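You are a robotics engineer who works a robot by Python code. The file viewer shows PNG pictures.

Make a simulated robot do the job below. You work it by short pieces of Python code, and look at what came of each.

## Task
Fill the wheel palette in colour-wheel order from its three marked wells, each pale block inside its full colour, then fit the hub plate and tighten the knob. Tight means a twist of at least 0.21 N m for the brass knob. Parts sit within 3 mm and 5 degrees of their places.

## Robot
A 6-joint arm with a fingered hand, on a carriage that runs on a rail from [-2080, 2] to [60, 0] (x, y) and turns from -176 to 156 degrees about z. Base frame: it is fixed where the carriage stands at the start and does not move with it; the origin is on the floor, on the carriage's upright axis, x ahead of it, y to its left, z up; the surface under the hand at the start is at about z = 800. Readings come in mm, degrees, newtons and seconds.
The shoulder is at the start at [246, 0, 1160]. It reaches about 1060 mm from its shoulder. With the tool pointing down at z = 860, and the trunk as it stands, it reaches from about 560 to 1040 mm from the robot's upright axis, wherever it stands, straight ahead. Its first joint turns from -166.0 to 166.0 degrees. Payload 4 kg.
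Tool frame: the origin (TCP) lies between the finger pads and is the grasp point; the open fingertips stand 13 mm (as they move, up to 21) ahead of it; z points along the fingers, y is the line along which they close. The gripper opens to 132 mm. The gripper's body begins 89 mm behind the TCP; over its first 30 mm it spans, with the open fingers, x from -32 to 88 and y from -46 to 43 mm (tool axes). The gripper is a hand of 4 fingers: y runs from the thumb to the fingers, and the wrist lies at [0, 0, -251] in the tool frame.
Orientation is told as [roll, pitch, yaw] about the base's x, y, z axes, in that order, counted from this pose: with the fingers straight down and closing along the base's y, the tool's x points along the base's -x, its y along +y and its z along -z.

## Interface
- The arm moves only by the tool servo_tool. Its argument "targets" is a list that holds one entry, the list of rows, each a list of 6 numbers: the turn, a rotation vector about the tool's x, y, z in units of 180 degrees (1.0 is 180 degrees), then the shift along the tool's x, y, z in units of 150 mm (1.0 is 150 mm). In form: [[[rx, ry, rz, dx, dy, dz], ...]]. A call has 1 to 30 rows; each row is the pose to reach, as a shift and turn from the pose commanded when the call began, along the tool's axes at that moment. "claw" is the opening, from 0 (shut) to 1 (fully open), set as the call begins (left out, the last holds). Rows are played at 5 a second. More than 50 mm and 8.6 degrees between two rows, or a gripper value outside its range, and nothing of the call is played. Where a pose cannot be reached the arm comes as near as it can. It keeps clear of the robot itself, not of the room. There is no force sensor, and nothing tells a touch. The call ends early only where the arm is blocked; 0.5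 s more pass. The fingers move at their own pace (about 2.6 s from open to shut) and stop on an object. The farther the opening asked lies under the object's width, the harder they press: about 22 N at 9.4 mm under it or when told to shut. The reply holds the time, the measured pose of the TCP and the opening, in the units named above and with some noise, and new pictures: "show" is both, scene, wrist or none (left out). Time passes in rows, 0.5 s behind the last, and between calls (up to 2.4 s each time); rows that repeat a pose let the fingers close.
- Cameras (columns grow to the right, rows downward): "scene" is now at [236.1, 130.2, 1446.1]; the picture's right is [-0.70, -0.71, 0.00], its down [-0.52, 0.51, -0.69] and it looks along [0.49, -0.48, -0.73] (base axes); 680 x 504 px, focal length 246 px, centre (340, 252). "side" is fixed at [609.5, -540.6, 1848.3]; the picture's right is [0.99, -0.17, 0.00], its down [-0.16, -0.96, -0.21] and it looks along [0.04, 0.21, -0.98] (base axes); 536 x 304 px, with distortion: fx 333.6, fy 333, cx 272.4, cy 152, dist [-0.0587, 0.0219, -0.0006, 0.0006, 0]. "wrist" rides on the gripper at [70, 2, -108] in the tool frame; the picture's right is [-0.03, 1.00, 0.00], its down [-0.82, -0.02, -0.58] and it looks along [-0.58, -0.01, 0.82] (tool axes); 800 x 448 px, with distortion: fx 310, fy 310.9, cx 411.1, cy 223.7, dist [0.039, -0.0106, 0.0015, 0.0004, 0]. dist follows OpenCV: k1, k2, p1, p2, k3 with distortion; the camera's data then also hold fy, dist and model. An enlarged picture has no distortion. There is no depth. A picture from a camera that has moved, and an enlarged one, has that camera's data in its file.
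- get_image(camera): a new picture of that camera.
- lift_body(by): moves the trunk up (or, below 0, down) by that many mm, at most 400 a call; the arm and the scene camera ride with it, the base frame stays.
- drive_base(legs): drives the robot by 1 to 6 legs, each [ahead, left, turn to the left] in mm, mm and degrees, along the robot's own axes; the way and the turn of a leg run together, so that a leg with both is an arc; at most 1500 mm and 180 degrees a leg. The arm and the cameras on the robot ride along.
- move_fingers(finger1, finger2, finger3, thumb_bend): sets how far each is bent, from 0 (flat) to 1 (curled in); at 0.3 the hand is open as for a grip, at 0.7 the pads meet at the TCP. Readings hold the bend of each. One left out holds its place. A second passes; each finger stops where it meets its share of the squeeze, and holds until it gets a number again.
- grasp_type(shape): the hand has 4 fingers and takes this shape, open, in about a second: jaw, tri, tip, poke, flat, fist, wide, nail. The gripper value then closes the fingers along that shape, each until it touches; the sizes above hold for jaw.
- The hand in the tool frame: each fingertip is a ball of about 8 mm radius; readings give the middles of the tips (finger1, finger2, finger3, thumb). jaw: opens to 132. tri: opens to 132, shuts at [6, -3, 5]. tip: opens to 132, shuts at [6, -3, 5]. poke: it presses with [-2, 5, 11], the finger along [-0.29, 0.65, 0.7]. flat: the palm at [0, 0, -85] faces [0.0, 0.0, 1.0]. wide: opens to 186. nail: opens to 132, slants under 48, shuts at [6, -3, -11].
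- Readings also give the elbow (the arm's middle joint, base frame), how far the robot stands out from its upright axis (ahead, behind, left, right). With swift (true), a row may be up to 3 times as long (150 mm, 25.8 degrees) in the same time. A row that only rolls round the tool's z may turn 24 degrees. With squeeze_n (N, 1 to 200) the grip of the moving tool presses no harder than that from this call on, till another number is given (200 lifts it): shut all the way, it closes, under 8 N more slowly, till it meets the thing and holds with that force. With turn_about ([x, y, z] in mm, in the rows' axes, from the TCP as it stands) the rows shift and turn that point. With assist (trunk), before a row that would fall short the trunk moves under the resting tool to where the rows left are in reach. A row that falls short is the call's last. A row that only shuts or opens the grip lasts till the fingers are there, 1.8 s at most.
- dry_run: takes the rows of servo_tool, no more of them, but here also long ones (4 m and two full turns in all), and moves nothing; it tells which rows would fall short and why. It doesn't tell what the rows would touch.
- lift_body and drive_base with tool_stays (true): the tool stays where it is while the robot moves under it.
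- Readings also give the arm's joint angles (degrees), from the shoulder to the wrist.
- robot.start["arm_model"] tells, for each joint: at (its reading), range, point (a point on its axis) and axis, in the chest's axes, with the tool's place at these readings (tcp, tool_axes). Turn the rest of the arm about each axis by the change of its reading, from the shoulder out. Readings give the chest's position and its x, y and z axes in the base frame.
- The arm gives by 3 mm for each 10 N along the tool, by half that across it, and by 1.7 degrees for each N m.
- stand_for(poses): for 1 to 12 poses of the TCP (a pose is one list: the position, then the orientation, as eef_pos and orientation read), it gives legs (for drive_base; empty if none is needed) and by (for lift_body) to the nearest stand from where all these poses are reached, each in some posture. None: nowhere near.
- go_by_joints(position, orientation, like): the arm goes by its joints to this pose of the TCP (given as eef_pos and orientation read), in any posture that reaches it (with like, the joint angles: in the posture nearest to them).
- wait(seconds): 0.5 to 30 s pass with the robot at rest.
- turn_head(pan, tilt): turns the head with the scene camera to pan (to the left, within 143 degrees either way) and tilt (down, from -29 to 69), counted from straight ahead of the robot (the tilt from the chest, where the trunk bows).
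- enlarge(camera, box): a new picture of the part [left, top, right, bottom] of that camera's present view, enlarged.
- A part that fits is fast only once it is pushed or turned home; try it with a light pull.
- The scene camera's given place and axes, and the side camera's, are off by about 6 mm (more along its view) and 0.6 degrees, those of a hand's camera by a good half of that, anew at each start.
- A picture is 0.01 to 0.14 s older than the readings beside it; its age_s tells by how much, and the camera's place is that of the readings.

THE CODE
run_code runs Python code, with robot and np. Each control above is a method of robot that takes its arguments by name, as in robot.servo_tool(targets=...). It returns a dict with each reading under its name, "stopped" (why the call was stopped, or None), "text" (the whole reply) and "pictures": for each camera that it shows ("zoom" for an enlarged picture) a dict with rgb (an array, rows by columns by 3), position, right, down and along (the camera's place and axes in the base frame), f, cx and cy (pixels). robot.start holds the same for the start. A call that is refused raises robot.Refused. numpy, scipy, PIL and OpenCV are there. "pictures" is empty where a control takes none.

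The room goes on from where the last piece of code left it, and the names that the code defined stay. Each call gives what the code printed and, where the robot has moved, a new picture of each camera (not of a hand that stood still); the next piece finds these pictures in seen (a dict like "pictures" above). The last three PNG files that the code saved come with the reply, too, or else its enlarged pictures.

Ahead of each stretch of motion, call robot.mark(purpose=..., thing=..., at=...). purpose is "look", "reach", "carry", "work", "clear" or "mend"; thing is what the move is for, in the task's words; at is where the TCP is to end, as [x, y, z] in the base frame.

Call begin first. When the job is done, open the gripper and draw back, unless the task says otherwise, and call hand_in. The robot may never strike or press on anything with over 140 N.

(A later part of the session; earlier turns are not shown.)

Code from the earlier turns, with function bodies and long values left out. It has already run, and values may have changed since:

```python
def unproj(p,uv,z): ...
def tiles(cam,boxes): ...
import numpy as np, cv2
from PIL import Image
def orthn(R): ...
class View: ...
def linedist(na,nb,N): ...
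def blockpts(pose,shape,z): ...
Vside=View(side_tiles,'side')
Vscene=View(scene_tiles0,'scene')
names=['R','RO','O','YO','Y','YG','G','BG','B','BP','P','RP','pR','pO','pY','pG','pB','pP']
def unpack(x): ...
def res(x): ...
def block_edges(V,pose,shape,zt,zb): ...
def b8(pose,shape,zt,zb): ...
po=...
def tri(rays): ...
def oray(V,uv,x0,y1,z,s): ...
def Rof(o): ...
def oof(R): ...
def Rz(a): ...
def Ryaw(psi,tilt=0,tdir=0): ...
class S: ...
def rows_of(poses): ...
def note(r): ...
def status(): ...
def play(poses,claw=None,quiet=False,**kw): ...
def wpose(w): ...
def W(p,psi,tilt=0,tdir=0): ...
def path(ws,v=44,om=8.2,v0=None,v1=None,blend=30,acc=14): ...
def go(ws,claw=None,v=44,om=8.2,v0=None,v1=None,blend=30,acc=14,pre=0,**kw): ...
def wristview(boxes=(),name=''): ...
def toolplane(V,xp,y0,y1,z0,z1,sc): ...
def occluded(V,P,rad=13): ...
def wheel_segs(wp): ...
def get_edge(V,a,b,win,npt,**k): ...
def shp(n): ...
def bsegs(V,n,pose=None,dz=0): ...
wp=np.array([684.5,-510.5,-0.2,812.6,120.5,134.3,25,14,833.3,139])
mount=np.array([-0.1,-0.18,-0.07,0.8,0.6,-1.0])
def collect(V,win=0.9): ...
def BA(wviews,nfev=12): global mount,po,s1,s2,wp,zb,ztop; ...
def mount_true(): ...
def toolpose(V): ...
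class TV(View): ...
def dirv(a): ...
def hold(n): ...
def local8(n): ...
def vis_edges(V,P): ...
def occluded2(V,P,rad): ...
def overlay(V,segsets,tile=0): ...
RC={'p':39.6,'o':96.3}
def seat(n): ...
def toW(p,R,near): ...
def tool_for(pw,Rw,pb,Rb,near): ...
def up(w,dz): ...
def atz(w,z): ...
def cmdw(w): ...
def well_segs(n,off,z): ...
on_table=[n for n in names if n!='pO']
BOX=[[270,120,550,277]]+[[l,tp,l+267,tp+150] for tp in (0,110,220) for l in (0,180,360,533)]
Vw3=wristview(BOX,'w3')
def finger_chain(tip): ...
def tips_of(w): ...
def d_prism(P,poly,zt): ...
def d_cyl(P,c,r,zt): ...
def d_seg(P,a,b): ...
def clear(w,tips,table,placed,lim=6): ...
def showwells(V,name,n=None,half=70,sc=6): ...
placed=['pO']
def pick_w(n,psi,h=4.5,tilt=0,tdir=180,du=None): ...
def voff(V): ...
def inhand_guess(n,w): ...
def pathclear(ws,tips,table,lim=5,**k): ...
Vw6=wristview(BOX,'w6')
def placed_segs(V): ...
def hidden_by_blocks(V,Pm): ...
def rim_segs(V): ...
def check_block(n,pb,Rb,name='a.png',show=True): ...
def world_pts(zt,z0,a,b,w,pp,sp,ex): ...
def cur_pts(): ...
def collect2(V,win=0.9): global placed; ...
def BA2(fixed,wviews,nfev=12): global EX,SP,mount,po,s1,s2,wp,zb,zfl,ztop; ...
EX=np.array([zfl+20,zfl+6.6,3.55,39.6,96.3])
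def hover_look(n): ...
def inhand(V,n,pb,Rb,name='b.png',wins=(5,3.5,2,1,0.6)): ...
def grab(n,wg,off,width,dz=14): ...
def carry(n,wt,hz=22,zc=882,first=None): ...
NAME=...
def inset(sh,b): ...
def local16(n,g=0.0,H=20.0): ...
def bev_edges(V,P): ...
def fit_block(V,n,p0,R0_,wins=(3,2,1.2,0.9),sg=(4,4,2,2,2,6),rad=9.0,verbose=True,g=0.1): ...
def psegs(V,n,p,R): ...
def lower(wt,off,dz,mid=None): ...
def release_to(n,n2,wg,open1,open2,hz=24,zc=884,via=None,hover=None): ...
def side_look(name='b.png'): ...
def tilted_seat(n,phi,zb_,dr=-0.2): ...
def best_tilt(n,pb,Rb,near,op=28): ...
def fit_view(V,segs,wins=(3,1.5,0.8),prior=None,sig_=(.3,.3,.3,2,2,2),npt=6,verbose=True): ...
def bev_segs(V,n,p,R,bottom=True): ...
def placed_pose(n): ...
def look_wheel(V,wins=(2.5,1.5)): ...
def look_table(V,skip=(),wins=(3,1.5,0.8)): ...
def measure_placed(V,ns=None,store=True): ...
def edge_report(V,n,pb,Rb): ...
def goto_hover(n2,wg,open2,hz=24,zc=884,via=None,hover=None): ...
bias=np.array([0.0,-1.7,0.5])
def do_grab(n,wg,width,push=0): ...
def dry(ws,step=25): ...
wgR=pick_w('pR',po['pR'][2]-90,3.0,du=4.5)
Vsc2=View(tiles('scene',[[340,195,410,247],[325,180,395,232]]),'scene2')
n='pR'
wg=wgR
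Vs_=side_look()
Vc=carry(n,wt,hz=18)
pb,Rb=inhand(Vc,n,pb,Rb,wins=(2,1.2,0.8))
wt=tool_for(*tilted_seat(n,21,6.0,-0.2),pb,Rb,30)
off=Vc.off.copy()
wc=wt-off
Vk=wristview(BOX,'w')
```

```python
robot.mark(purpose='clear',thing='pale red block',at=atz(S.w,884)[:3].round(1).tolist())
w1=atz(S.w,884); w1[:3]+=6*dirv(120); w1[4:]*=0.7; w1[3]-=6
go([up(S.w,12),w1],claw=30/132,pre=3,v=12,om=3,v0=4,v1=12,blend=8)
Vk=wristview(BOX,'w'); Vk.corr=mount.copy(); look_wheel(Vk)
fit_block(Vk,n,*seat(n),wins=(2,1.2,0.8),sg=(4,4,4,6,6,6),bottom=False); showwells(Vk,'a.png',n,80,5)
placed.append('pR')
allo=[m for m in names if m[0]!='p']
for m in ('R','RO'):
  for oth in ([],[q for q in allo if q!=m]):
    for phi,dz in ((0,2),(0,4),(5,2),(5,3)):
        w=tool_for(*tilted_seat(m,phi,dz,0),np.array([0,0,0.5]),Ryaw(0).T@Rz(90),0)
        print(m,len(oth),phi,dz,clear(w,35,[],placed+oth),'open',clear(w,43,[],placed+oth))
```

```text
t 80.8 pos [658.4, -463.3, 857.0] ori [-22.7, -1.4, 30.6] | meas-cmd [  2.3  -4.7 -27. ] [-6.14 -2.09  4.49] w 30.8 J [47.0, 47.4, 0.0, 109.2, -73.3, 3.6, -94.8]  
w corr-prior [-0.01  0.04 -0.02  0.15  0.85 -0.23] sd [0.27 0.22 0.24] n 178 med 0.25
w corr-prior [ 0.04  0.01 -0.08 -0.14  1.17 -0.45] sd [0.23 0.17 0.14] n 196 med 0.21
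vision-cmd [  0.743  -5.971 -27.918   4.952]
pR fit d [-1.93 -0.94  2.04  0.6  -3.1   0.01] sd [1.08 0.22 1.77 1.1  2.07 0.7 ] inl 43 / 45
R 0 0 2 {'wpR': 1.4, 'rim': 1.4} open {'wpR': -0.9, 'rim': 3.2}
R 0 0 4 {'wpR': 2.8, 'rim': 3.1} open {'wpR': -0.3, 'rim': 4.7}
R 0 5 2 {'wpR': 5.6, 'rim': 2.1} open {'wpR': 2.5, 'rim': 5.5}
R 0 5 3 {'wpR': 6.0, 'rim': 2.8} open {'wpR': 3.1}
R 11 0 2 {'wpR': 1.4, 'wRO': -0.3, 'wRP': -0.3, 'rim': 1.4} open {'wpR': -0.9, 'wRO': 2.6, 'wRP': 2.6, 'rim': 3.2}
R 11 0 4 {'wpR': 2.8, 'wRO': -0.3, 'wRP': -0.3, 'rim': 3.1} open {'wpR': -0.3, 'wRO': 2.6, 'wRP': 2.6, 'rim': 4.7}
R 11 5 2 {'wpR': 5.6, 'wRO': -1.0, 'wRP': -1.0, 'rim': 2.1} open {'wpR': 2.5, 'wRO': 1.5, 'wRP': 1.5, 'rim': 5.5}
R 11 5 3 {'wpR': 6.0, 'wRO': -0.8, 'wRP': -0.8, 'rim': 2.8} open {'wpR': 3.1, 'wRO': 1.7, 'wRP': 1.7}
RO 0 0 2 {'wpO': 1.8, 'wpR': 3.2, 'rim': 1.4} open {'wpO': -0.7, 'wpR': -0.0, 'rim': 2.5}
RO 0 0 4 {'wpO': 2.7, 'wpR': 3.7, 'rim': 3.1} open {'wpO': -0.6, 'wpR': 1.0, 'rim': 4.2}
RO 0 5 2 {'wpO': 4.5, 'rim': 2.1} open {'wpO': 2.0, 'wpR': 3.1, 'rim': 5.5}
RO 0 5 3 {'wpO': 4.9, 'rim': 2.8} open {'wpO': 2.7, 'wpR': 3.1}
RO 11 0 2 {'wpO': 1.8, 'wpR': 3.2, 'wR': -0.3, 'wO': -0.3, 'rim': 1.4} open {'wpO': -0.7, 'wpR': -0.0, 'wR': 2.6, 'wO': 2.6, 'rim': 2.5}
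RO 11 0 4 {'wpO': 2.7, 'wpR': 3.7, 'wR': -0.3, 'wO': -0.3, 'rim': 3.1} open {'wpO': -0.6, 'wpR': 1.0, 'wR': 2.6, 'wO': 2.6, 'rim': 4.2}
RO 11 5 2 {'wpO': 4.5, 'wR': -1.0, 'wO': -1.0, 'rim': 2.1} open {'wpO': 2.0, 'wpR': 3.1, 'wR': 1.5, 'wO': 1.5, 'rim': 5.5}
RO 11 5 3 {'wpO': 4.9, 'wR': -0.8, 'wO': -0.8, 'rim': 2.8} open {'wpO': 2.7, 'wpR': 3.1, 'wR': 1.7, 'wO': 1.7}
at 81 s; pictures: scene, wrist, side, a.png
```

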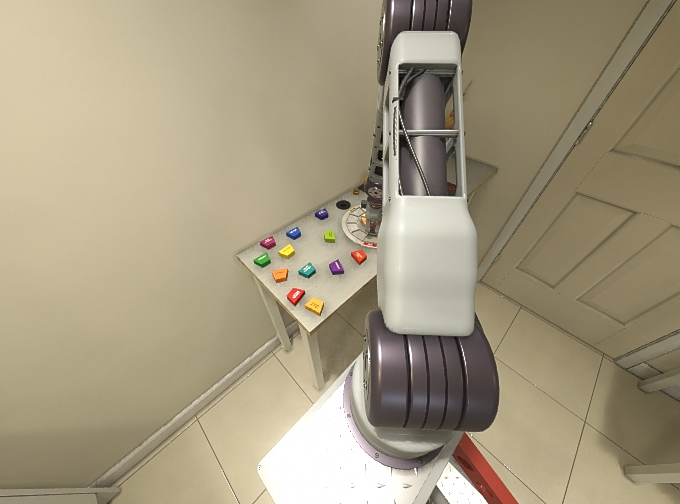

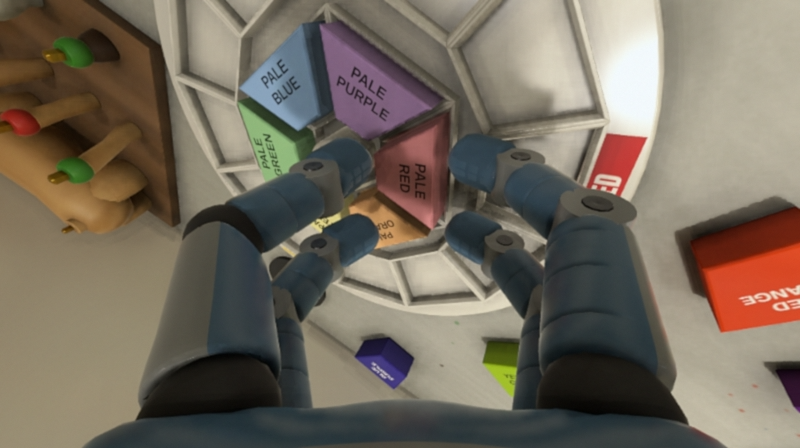

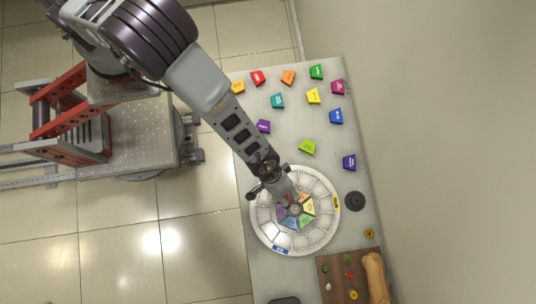

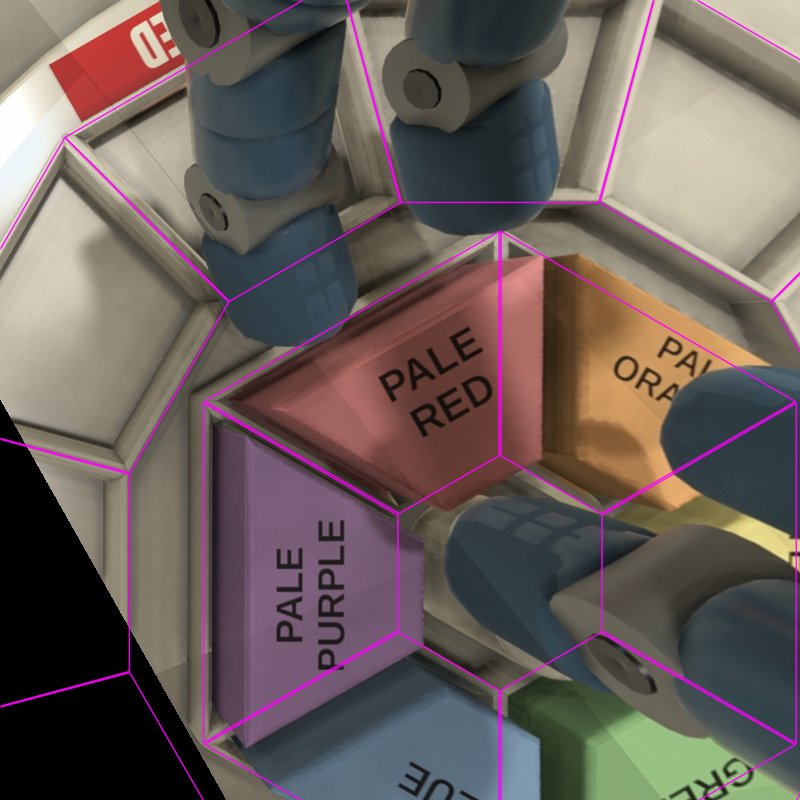

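```python
print(S.r['text']); print({k:v for k,v in S.r.items() if k not in('text','pictures')})
```

```text
clock: 80.8
eef_pos: [658.4, -463.3, 857.0]
orientation: [-22.7, -1.4, 30.6]
width: 30.8
shape: jaw
bend: [0.61, 0.61, 0.61, 0.6]
fingertips: [[18.2, 23.2, 5.3], [-18.1, 23.1, 4.5], [-18.6, -24.2, 5.1], [18.3, -22.9, 4.9]]
joint angles: [47.0, 47.4, 0.0, 109.2, -73.3, 3.6, -94.8]
elbow: [477.7, -246.9, 1415.7]
out of reach, approached as far as the arm can: row 6 (row 6: the arm can't take that pose from this posture; short by 8.0 mm and 2.0 degrees)
joints allow a turn about the tool's z of: [290.0, -80.0]
trunk travel left (down, up): [-475.0, 153.0]
robot x, y, heading: [1.6, -2.9, -0.0]
stands out: [703.0, 2310.0, 238.0, 517.0]
chest position: [245.8, 0.1, 1160.6]
chest axes: [[1.0, 0.0, 0.0], [0.0, 1.0, 0.0], [0.0, 0.0, 1.0]]
head pan, tilt: [-44.7, 46.6]
{'stopped': None, 'clock': 80.8, 'eef_pos': [658.4, -463.3, 857.0], 'orientation': [-22.7, -1.4, 30.6], 'width': 30.8, 'shape': 'jaw', 'bend': [0.61, 0.61, 0.61, 0.6], 'fingertips': [[18.2, 23.2, 5.3], [-18.1, 23.1, 4.5], [-18.6, -24.2, 5.1], [18.3, -22.9, 4.9]], 'joint angles': [47.0, 47.4, 0.0, 109.2, -73.3, 3.6, -94.8], 'elbow': [477.7, -246.9, 1415.7], 'out of reach, approached as far as the arm can': "row 6 (row 6: the arm can't take that pose from this posture; short by 8.0 mm and 2.0 degrees)", "joints allow a turn about the tool's z of": [290.0, -80.0], 'trunk travel left (down, up)': [-475.0, 153.0], 'robot x, y, heading': [1.6, -2.9, -0.0], 'stands out': [703.0, 2310.0, 238.0, 517.0], 'chest position': [245.8, 0.1, 1160.6], 'chest axes': [[1.0, 0.0, 0.0], [0.0, 1.0, 0.0], [0.0, 0.0, 1.0]], 'head pan, tilt': [-44.7, 46.6]}
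at 81 s; pictures: none, as the robot has not moved
```

```python
def play(poses,claw=None,quiet=False,**kw):
    for i in range(0,len(poses),30):
        ch=poses[i:i+30]; a=dict(kw)
        if claw is not None and i==0: a['claw']=float(claw)
        r=robot.servo_tool(targets=[rows_of(ch)],**a); note(r)
        S.p=np.array(ch[-1][0],float); S.R=ch[-1][1]
        if r['stopped'] or 'out of reach' in r['text'] or 'short by' in r['text']:
            status(); print(r['text']); raise RuntimeError('stopped: '+str(r['stopped']))
    if not quiet: status()
    return r
def resync(p,R):
    S.p=np.array(p,float); S.R=R; S.w=toW(S.p,R,S.w[3])
plan=[('RO',-90),('YO',-90),('P',90),('Y',-90),('O',-90),('R',90),('G',-90),('YG',-90),('BG',-90),('B',-90)]
tb=list(on_table)
for m,d in plan:
    w=pick_w(m,po[m][2]+d,3.5); print(m,w[:4].round(1),clear(w,48,tb,[],8)); tb.remove(m)
pv,Rv=toolpose(Vk); resync(pv-bias,Rv); print(S.w)
n='RO'; wg=pick_w(n,po[n][2]-90,3.5)
robot.mark(purpose='reach',thing='red-orange block',at=wg[:3].round(1).tolist())
w1=atz(S.w,884); w1[:3]+=5*dirv(120); w1[4:]*=0.8
wh=cmdw(up(wg,26)); ws=[w1,atz(wh,884),wh]
rows=path([S.w]+ws,v=44,om=8.2,v0=4,v1=4,acc=3.5,blend=20); print(len(rows))
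print(pathclear(ws,48,on_table,blend=20))
r=play([wpose(w) for w in rows]); S.w=rows[-1].copy()
Vh=hover_look(n)
```

```text
RO [ 607.1 -328.3  820.9  -12.6] {'RO': 5.1, 'table': 5.8}
YO [565.8 -85.9 820.9  15.3] {'YO': 5.1, 'table': 5.8}
P [ 629.2 -232.1  820.9  -23.4] {'P': 5.1, 'table': 5.8}
Y [ 805.3 -159.2  820.9  -85.9] {'Y': 5.1, 'table': 5.8}
O [ 734.8  -77.4  820.9 -119.4] {'O': 5.1, 'table': 5.8}
R [637.7 -63.3 820.9 -74.9] {'R': 5.1, 'table': 5.8}
G [832.2 -73.8 820.9 -91.2] {'G': 5.1, 'table': 5.8}
YG [ 759.2 -322.4  820.9 -215.1] {'YG': 5.1, 'table': 5.8}
BG [ 685.6 -155.5  820.9  -86.4] {'BG': 5.1, 'table': 5.8}
B [ 866.  -237.9  820.9  -92.4] {'B': 5.1, 'table': 5.8, 'wall': 7.7}
[ 656.842 -462.848  855.582   30.489  -18.675  -12.672]
19
{}
t 84.9 pos [608.6, -328.0, 847.4] ori [-0.2, 0.0, -12.5] | meas-cmd [ 1.5 -1.4  1. ] [-0.2   0.04  0.14] w 30.8 J [42.1, 43.8, 0.0, 116.3, -0.7, 19.8, -118.9]  
h corr-prior [-0.    0.03 -0.02  0.26  0.71 -0.29] sd [0.31 0.26 0.28] n 91 med 0.18
vision-cmd [ 0.582 -1.582  0.739  0.213]
at 85 s; pictures: scene, wrist, side, a.png
```

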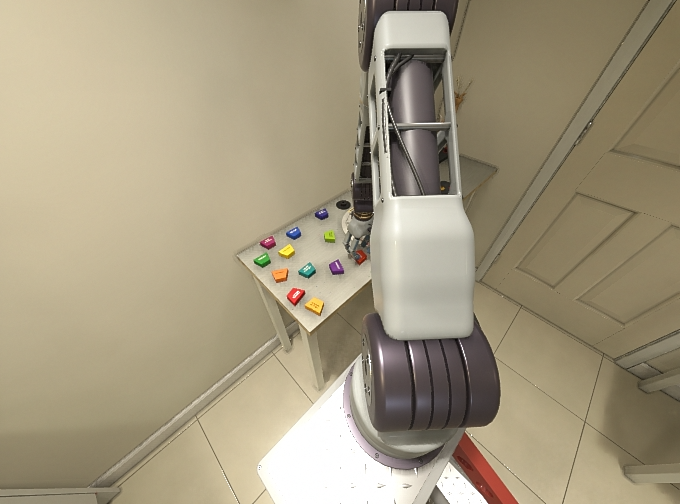

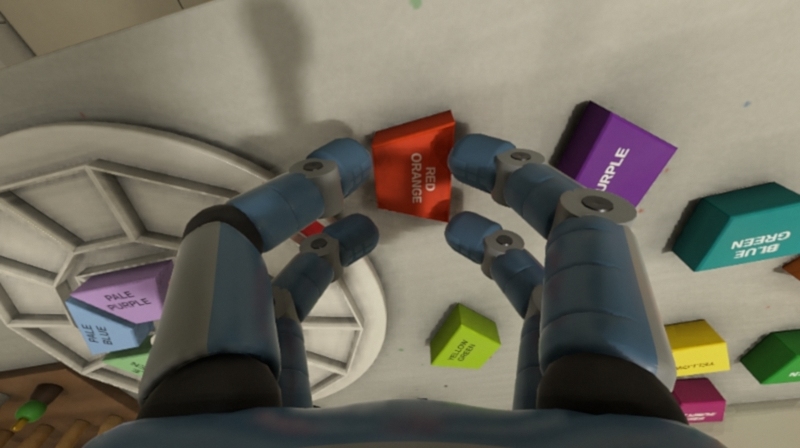

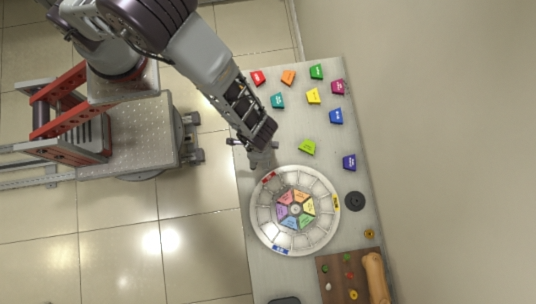

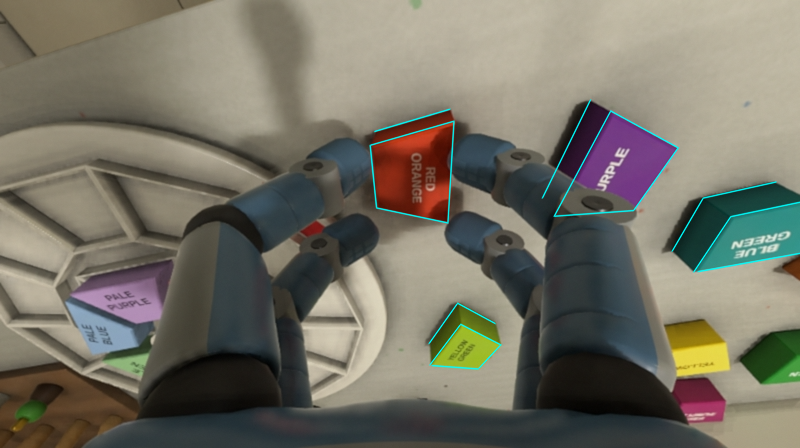

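```python
Vs_=side_look('d.png'); measure_placed(Vs_)
off=Vh.off.copy(); off[2]*=0.5
go([up(wg-off,16),wg-off],v=10,v0=3,v1=4,acc=3,blend=8,claw=48/132,pre=1)
r=play([wpose(S.w)],claw=32/132,squeeze_n=8); print(r['fingertips']); on_table.remove(n)
pb,Rb=inhand_guess(n,wg); pb[2]-=1
Vg=wristview([[270,120,550,277]],'g'); pb,Rb=inhand(Vg,n,pb,Rb,'c.png')
wt=tool_for(*tilted_seat(n,4,2,0),pb,Rb,0); print(wt)
Vc=carry(n,wt,hz=22,zc=866)
pb,Rb=inhand(Vc,n,pb,Rb,wins=(2,1.2,0.8))
```

```text
pO radial -0.01 side 0.42 turn -0.05 | pG radial 0.53 side 0.96 turn 0.21 | pP radial 0.92 side -1.53 turn -0.01 | pY radial 0.14 side 0.22 turn -0.17 | pB radial 0.08 side -0.18 turn 0.56 | pR radial 0.48 side -0.43 turn -0.33 | 
t 86.9 pos [607.6, -329.3, 819.9] ori [-0.3, 0.0, -13.0] | meas-cmd [ 1.1 -2.6 -0.7] [-0.29  0.07 -0.15] w 47.7 J [42.0, 47.2, 0.0, 115.5, -0.8, 17.3, -118.3]  
t 88.0 pos [607.6, -329.3, 819.8] ori [-0.3, 0.0, -13.0] | meas-cmd [ 1.1 -2.6 -0.8] [-0.29  0.07 -0.15] w 35.8 J [42.0, 47.2, 0.0, 115.5, -0.8, 17.2, -118.3]  
[[17.8, 23.4, 4.2], [-17.3, 24.0, 5.8], [-18.4, -24.8, 5.4], [17.8, -24.4, 4.6]]
RO fit d [ 2.16 -1.   -1.57 -0.38 -1.61  1.33] sd [0.13 0.09 0.27 0.73 0.58 0.26] inl 53 / 75
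in hand [ 2.155 -1.001 -1.069]
[[24.0, 16.4, -5.0], [25.4, -18.7, -7.6], [-23.4, -20.9, -6.9], [-23.8, 15.2, -5.1]]
[ 686.174 -412.815  833.433    1.251   -4.394    1.605]
{}
t 90.0 pos [686.0, -413.8, 854.7] ori [-4.6, 1.6, 1.2] | meas-cmd [-0.2 -2.7 -0.2] [-0.24 -0.1   0.02] w 35.8 J [41.3, 50.8, 0.0, 95.6, -8.4, 31.9, -125.3]  
[[18.5, 24.9, 5.2], [-17.3, 24.0, 5.8], [-18.4, -24.8, 5.4], [17.8, -24.4, 4.6]]
w corr-prior [-0.    0.   -0.02  0.44  0.16  0.42] sd [0.3  0.3  0.24] n 162 med 0.21
w corr-prior [ 0.02 -0.11 -0.05  0.99  0.35  0.13] sd [0.21 0.24 0.17] n 157 med 0.15
vision-cmd [ 0.194 -1.477  0.067 -0.059]
RO fit d [-0.95  0.3   1.24  0.39 -0.34  0.16] sd [0.13 0.07 0.22 0.69 0.51 0.26] inl 64 / 75
in hand [ 1.203 -0.699  0.167]
[[25.1, 18.1, -4.4], [25.2, -17.7, -6.2], [-23.6, -20.0, -5.9], [-24.1, 16.1, -3.9]]
at 90 s; pictures: scene, wrist, side, c.png, a.png, b.png
```

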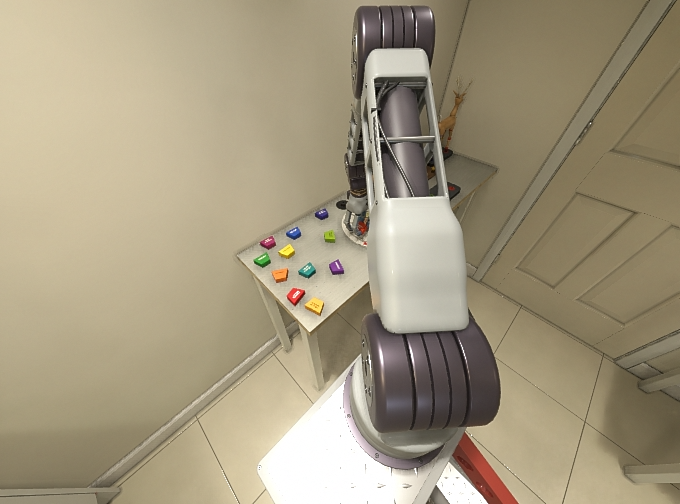

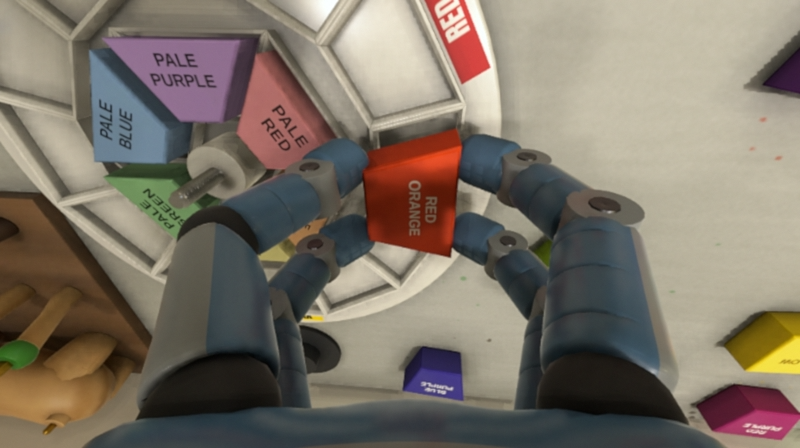

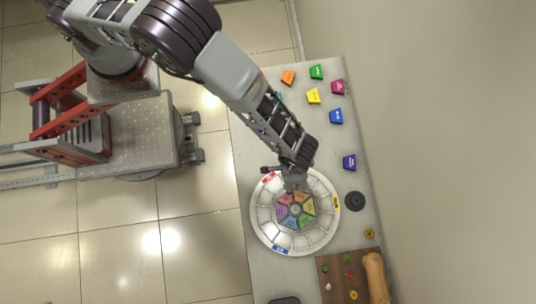

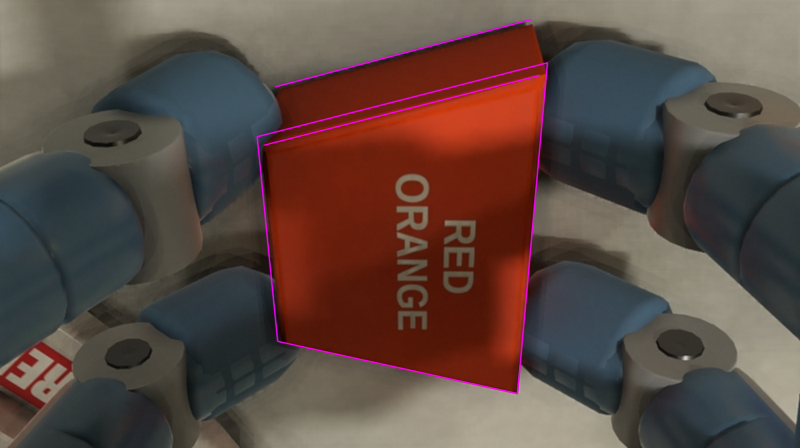

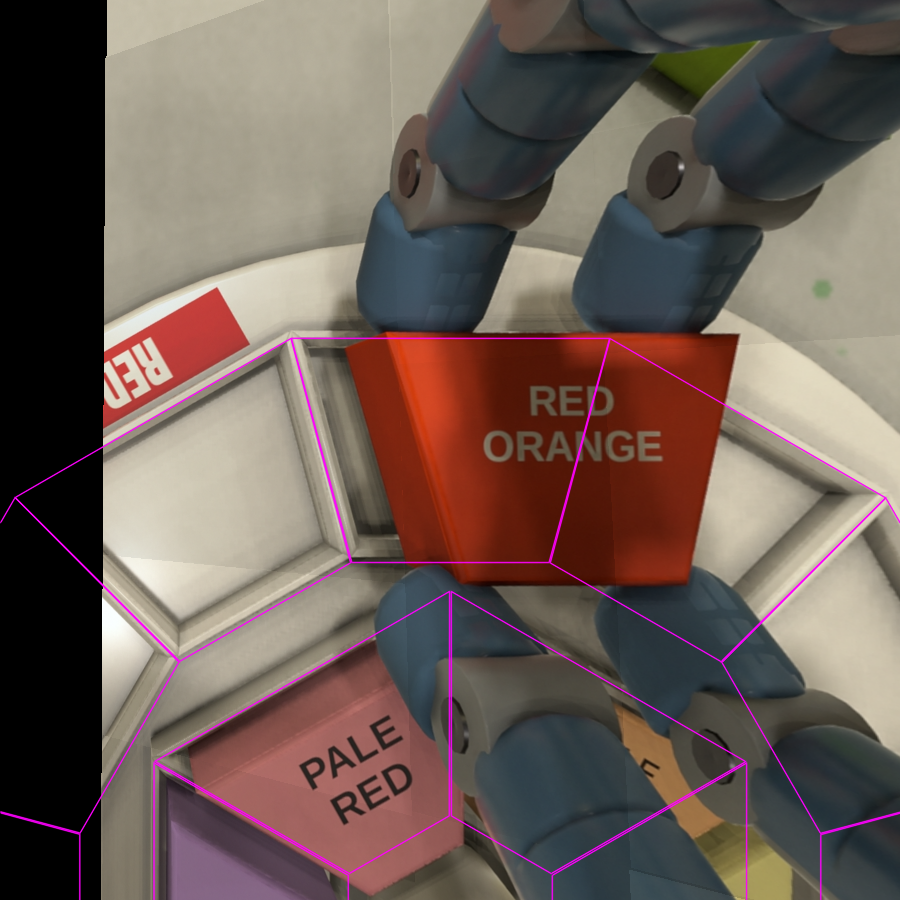

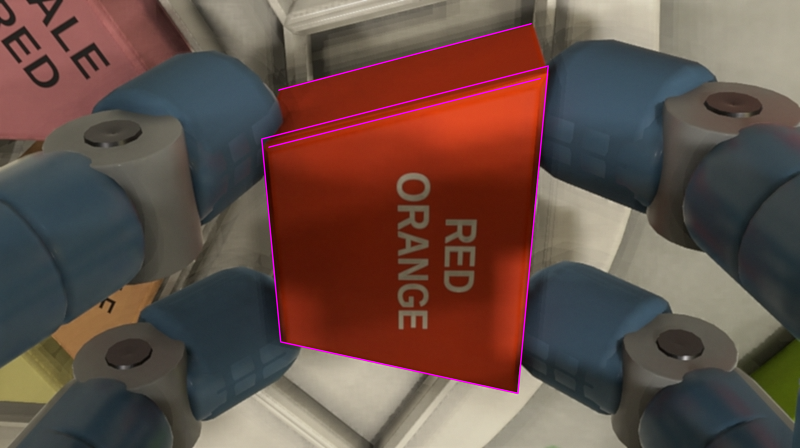

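```python
rr=np.arange(50,130,0.1); rowsI=[]
def radial_profile(V,a,z):
    P=np.r_[wp[:2],z]+rr[None,:,None]*dirv(a)+np.linspace(-10,10,21)[:,None,None]*dirv(a+90)
    o,d=V.sample(V.norm(P)); return o.mean(0)
for a in range(0,360,30): rowsI.append(np.repeat(radial_profile(Vside,a,EX[1])[None],30,0))
for V,a in ((Vc,120),(Vw3,90),(Vw6,330),(Vw6,120)): rowsI.append(np.repeat(radial_profile(V,a,EX[1])[None],30,0))
im=np.ascontiguousarray(np.vstack(rowsI).clip(0,255).astype(np.uint8))
for v in range(50,130,5): cv2.putText(im,str(v),((v-50)*10,10),0,0.35,(255,0,0),1); cv2.line(im,((v-50)*10,0),((v-50)*10,14),(255,0,0),1)
for v in (73.9,119.1,59.5):
    for y in range(15,480,30): cv2.circle(im,(int((v-50)*10),y),1,(255,0,255),-1)
Image.fromarray(cv2.resize(im,None,fx=1.5,fy=1.5)).save('a.png')
```

```text
at 90 s; pictures: a.png
```

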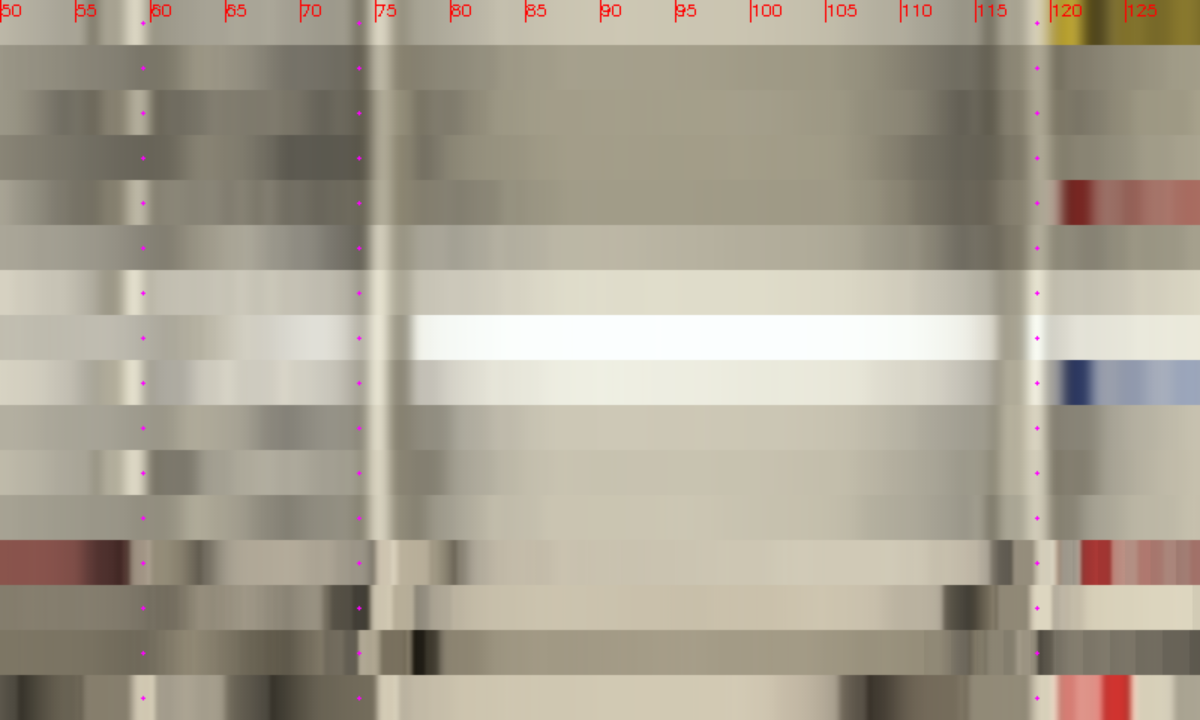

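```python
RC['o']=97.2; RC['p']=40.25; EX[3]=40.25; EX[4]=97.2
def inhand2(V,n,pb0,Rb0,name='b.png'):
    T=TV(V); pb_,Rb_=fit_block(T,n,pb0,Rb0,wins=(4,2.5,1.5,0.9,0.8),sg=(3,4,0.8,0.5,0.5,6)); print('in hand',pb_)
    Image.fromarray(overlay(T,[(psegs(T,n,pb_,Rb_),(255,0,255))],[i for i,t in enumerate(T.tiles) if abs(t['f']-886)<15][0])).save(name)
    return pb_,Rb_
pb0,Rb0=inhand_guess(n,wg); pb0[2]-=0.8
pb,Rb=inhand2(Vc,n,pb0,Rb0)
Vc.corr=mount.copy(); look_wheel(Vc)
def set_down(n,pb,Rb,near,phi=4,dz=2.0):
    wt=tool_for(*tilted_seat(n,phi,dz,0),pb,Rb,near); off=Vc.off.copy(); off[2]=0.3
    print(wt,clear(wt,np.array(S.r['fingertips']),on_table,placed),'open',clear(wt,43,on_table,placed))
    lower(wt,off,0)
    V=wristview(BOX,'w'); V.corr=mount.copy(); look_wheel(V); edge_report(V,n,pb,Rb); showwells(V,'a.png',n); return V
Vk=set_down(n,pb,Rb,0)
```

```text
RO fit d [ 0.92 -0.75 -0.77 -0.21 -0.29  1.39] sd [0.13 0.06 0.21 0.41 0.37 0.21] inl 65 / 75
in hand [ 0.915 -0.747 -0.065]
w corr-prior [-0.    0.   -0.02  0.44  0.16  0.42] sd [0.3  0.3  0.24] n 162 med 0.21
w corr-prior [-0.03  0.02 -0.03  0.27  0.12  0.49] sd [0.19 0.26 0.18] n 167 med 0.18
vision-cmd [ 0.311 -1.934 -0.254  0.005]
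[ 684.97  -412.328  834.513    1.358   -4.214    0.289] {'wpR': 5.8, 'rim': 0.7} open {'wpO': 2.7, 'wpR': 2.4, 'rim': 4.6}
t 91.1 pos [686.3, -411.6, 835.0] ori [-4.5, 0.7, 1.0] | meas-cmd [ 1.6 -1.2  0.8] [-0.3   0.31 -0.34] w 35.1 J [41.6, 52.6, 0.0, 96.0, -7.5, 29.1, -126.1]  
[[18.5, 24.9, 5.2], [-17.3, 24.0, 5.8], [-18.4, -24.8, 5.4], [17.8, -24.4, 4.6]]
w corr-prior [-0.02 -0.01 -0.    0.45 -0.32 -0.08] sd [0.3  0.27 0.26] n 147 med 0.25
w corr-prior [-0.02  0.03  0.01  0.25 -0.34 -0.03] sd [0.19 0.24 0.19] n 150 med 0.19
vision-cmd [ 0.505 -1.424  0.604 -0.231]
outer bottom edge - seat [ 0.485 -0.19   2.285]
at 91 s; pictures: scene, wrist, side, b.png, a.png
```

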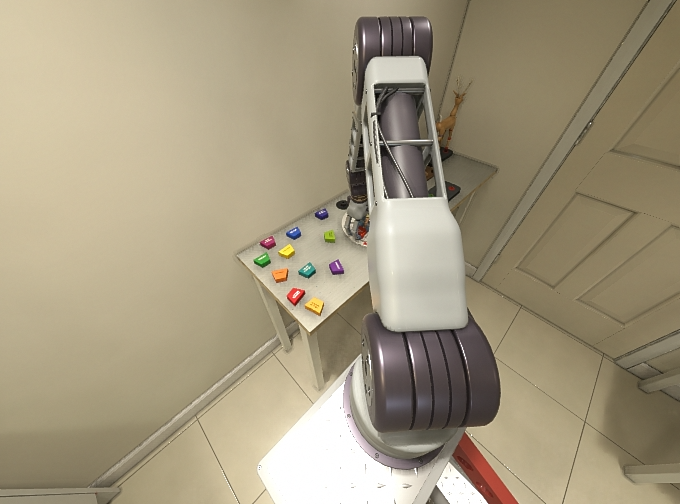

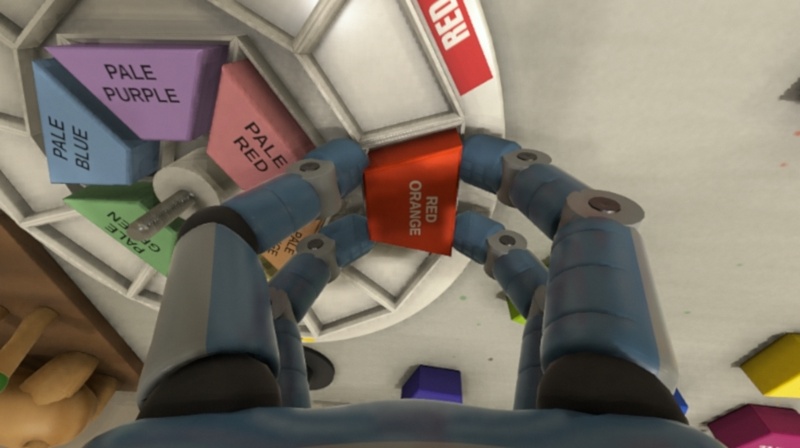

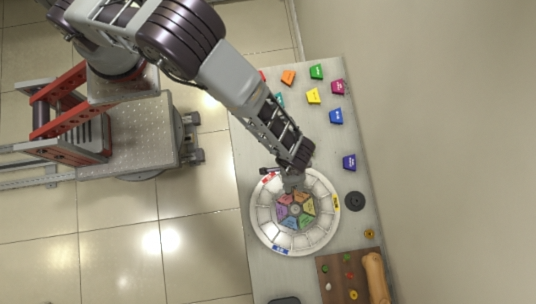

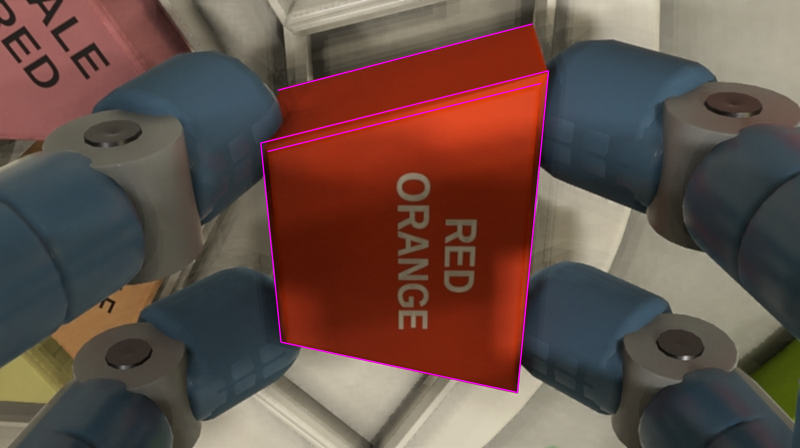

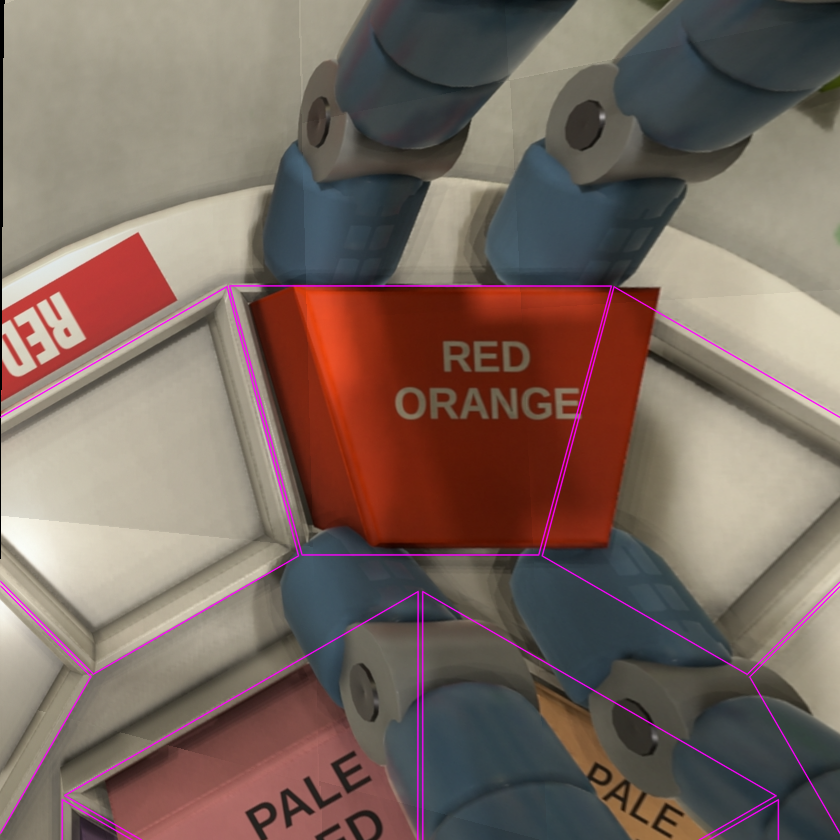

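```python
def zc_for(a,b):
    d=d_seg(np.r_[wp[:2],0][None],np.r_[a[:2],0],np.r_[b[:2],0])[0]
    return 888 if d<85 else 866
def release(n,op=43):
    robot.mark(purpose='clear',thing=NAME[n]+' block',at=S.w[:3].round(1).tolist())
    play([wpose(S.w)],claw=op/132,quiet=True); placed.append(n)
def travel_to(n,wg,op,hz=25,via=None):
    robot.mark(purpose='reach',thing=NAME.get(n,n)+(' block' if n in NAME else ''),at=wg[:3].round(1).tolist())
    wh=cmdw(up(wg,hz)); zc=zc_for(S.w,wh)
    ws=[atz(S.w,zc)]+([] if via is None else [via])+[atz(wh,max(zc-10,866)),wh]
    pc=pathclear(ws,op,on_table,blend=20); print('path',pc)
    r=go(ws,v0=6,v1=4,blend=20)
    return hover_look(n)
def pick_outer(n,wg,op=48):
    off=Vh.off.copy(); off[2]*=0.5
    go([up(wg-off,15),wg-off],v=14,v0=6,v1=4,blend=8,claw=op/132)
    r=play([wpose(S.w)],claw=32/132,squeeze_n=8); print(r['fingertips']); on_table.remove(n)
    pb0,Rb0=inhand_guess(n,wg); pb0[2]-=0.8
    Vg=wristview([[270,120,550,277]],'g'); return inhand2(Vg,n,pb0,Rb0,'c.png')
def bring(n,pb,Rb,near):
    wt=tool_for(*tilted_seat(n,4,2,0),pb,Rb,near); print(wt)
    V=carry(n,wt,hz=21,zc=zc_for(S.w,wt))
    pb,Rb=inhand2(V,n,pb,Rb); return V,pb,Rb
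def near(a,ref): return ref+(a-ref+180)%360-180
bias=np.array([0.2,-1.6,0.4])
release('RO')
n='YO'; wg=pick_w(n,po[n][2]-90,3.3)
r=dry([atz(S.w,866),atz(wg,866),wg])
assert 'every row is in reach' in r['text']
Vh=travel_to(n,wg,43)
Vs_=side_look('d.png'); measure_placed(Vs_,['RO'])
pb,Rb=pick_outer(n,wg)
Vc,pb,Rb=bring(n,pb,Rb,-60)
```

```text
every row is in reach
fingertips at the last pose, as now bent (base frame): [[542.0, -64.0, 816.0], [577.0, -55.0, 815.0], [592.0, -111.0, 816.0], [558.0, -120.0, 816.0]]
path {}
t 95.5 pos [569.2, -86.3, 844.9] ori [0.0, -0.1, 15.0] | meas-cmd [ 3.6 -2.  -0.8] [ 0.03 -0.1  -0.3 ] w 43.0 J [14.9, 37.4, 0.0, 142.0, -1.2, 0.5, -118.8]  
h corr-prior [ 0.   -0.   -0.03 -0.98  0.4   1.76] sd [0.24 0.23 0.21] n 119 med 0.11
vision-cmd [ 2.1   -1.872 -0.775 -0.203]
RO radial 0.77 side -1.76 turn 0.02 | 
t 96.6 pos [563.7, -85.7, 820.5] ori [0.0, 0.0, 15.7] | meas-cmd [ 0.  -1.7 -1. ] [0.  0.  0.2] w 48.8 J [15.0, 41.7, 0.0, 141.7, -0.3, -3.4, -120.3]  
t 98.1 pos [563.8, -85.8, 820.6] ori [0.0, 0.0, 15.7] | meas-cmd [ 0.1 -1.8 -0.9] [0.  0.  0.2] w 33.4 J [15.0, 41.7, 0.0, 141.7, -0.3, -3.4, -120.3]  
[[17.9, 20.3, 4.1], [-17.9, 23.5, 5.1], [-18.1, -25.3, 4.8], [19.1, -20.8, 4.4]]
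YO fit d [-3.6  -2.88  0.02 -0.06 -0.38 -7.7 ] sd [0.17 0.07 0.24 0.44 0.36 0.39] inl 49 / 59
in hand [-3.602 -2.876  0.919]
[ 770.827 -457.999  835.342  -67.733   -1.683    3.69 ]
{}
t 101.6 pos [772.2, -457.6, 855.6] ori [-3.9, 0.0, -67.8] | meas-cmd [ 1.6 -1.2 -0.3] [ 0.21 -0.08 -0.07] w 34.0 J [39.7, 62.3, 0.0, 68.3, -4.5, 51.2, -59.1]  
[[17.9, 20.3, 4.1], [-17.4, 25.0, 4.9], [-18.1, -25.3, 4.8], [18.6, -21.4, 4.5]]
w corr-prior [-0.01 -0.04  0.07 -0.11  0.19  0.35] sd [0.3  0.24 0.21] n 159 med 0.34
w corr-prior [-0.03 -0.    0.04 -0.72 -0.06  0.83] sd [0.21 0.2  0.13] n 148 med 0.14
vision-cmd [ 1.329 -2.472  0.437 -0.027]
YO fit d [-0.41  0.03  0.5  -0.24 -0.22 -0.39] sd [0.16 0.06 0.24 0.41 0.36 0.28] inl 51 / 62
in hand [-4.011 -2.843  1.414]
at 102 s; pictures: scene, wrist, side, c.png, a.png, b.png
```

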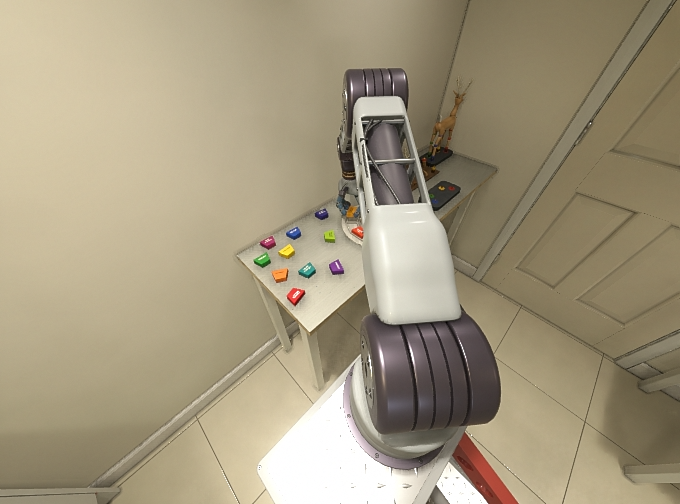

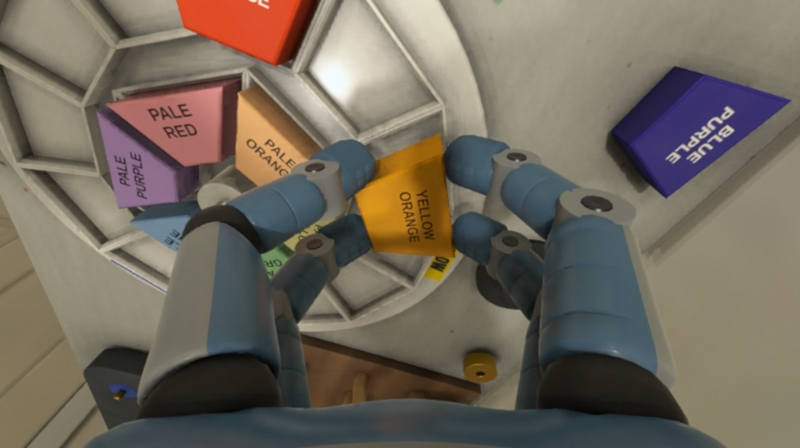

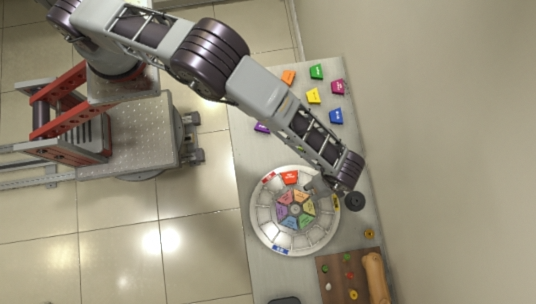

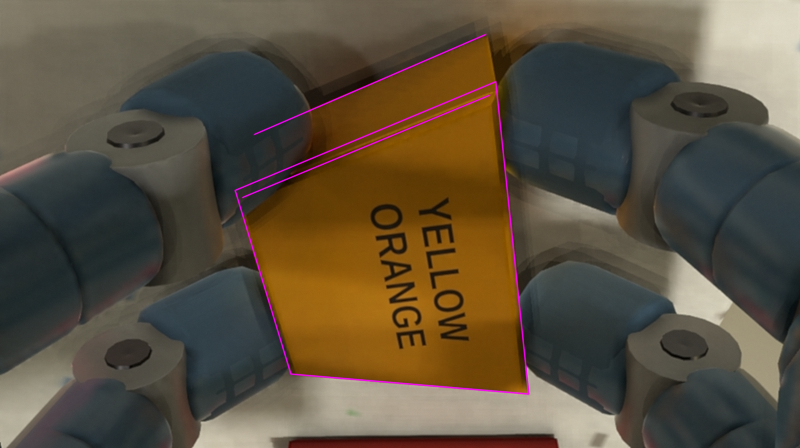

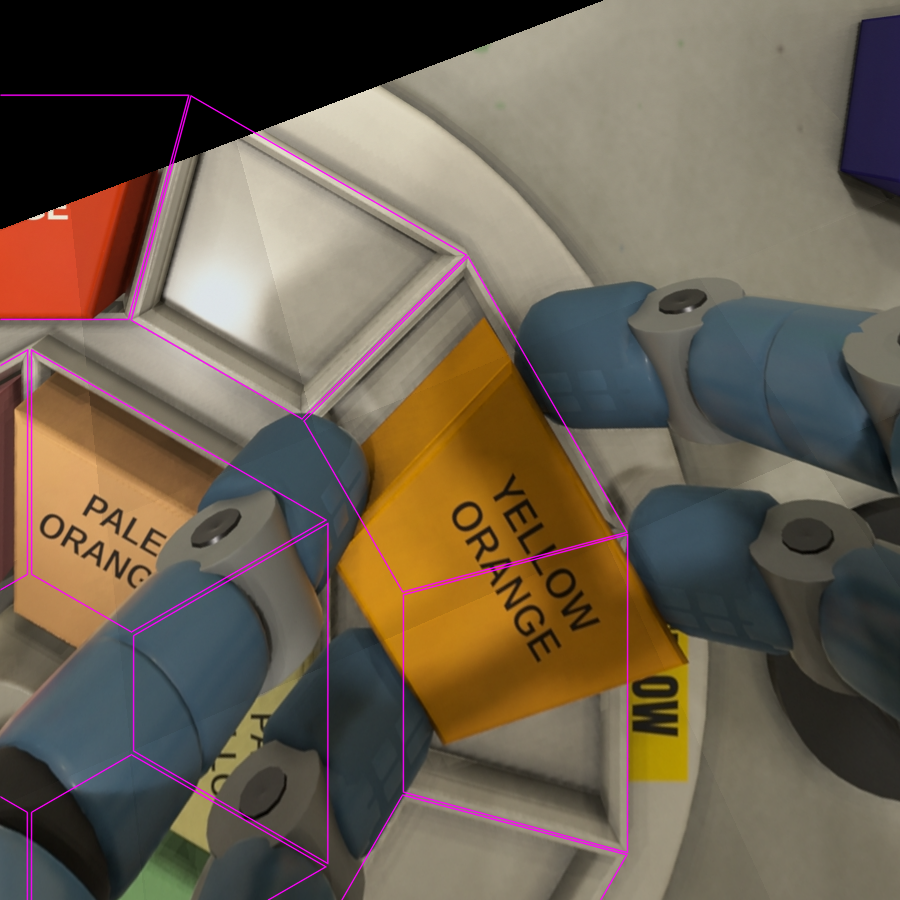

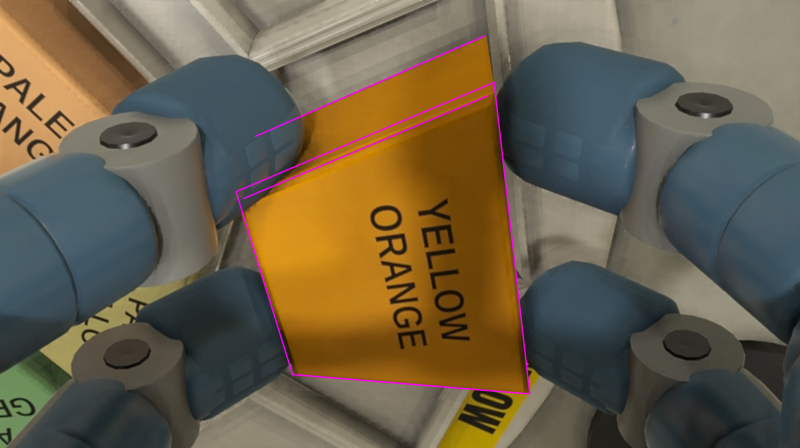

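```python
MEAN=np.array([-0.1,-1.8,0.3,0,0,0])
def blend_off(V):
    o=0.6*V.off+0.4*MEAN; o[2]=0.3*V.off[2]+0.2; return o
def set_down(n,pb,Rb,near,phi=4,dz=2.0):
    while True:
        wt=tool_for(*tilted_seat(n,phi,dz,0),pb,Rb,near); c=clear(wt,np.array(S.r['fingertips']),on_table,placed)
        if c.get('rim',9)>0 or dz>=4.5: break
        dz+=0.5
    print(dz,wt,c,'open',clear(wt,43,on_table,placed))
    lower(wt,blend_off(Vc),0)
    V=wristview(BOX,'w'); V.corr=mount.copy(); look_wheel(V); edge_report(V,n,pb,Rb); showwells(V,'a.png',n); return V
def pick_outer(n,wg,op=48):
    off=blend_off(Vh)
    go([up(wg-off,15),wg-off],v=14,v0=6,v1=4,blend=8,claw=op/132)
    r=play([wpose(S.w)],claw=33/132,squeeze_n=8); print(r['fingertips']); on_table.remove(n)
    pb0,Rb0=inhand_guess(n,wg); pb0[2]-=0.8
    Vg=wristview([[270,120,550,277]],'g'); return inhand2(Vg,n,pb0,Rb0,'c.png')
Vk=set_down(n,pb,Rb,-60)
Image.open('d.png').save('b.png')
```

```text
2.0 [ 770.713 -457.629  835.838  -68.133   -1.568    3.991] {'wpY': 2.1, 'rim': 2.4} open {'wpY': 0.0, 'rim': 5.6}
t 102.7 pos [771.5, -455.6, 835.8] ori [-3.8, -0.3, -68.2] | meas-cmd [ 1.5 -0.2  0.3] [-0.13 -0.58 -0.08] w 34.0 J [39.7, 63.9, 0.0, 68.4, -4.6, 49.6, -58.4]  
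[[17.9, 20.3, 4.1], [-17.4, 25.0, 4.9], [-18.1, -26.2, 4.9], [18.6, -21.4, 4.5]]
w corr-prior [ 0.02 -0.    0.04 -0.33 -0.69 -0.25] sd [0.28 0.22 0.18] n 159 med 0.26
w corr-prior [-0.02  0.04  0.04 -0.58 -0.78 -0.24] sd [0.21 0.19 0.14] n 146 med 0.18
vision-cmd [ 0.891 -1.968  0.97  -0.152]
outer bottom edge - seat [ 0.399 -0.011  2.767]
at 103 s; pictures: scene, wrist, side, a.png, b.png
```

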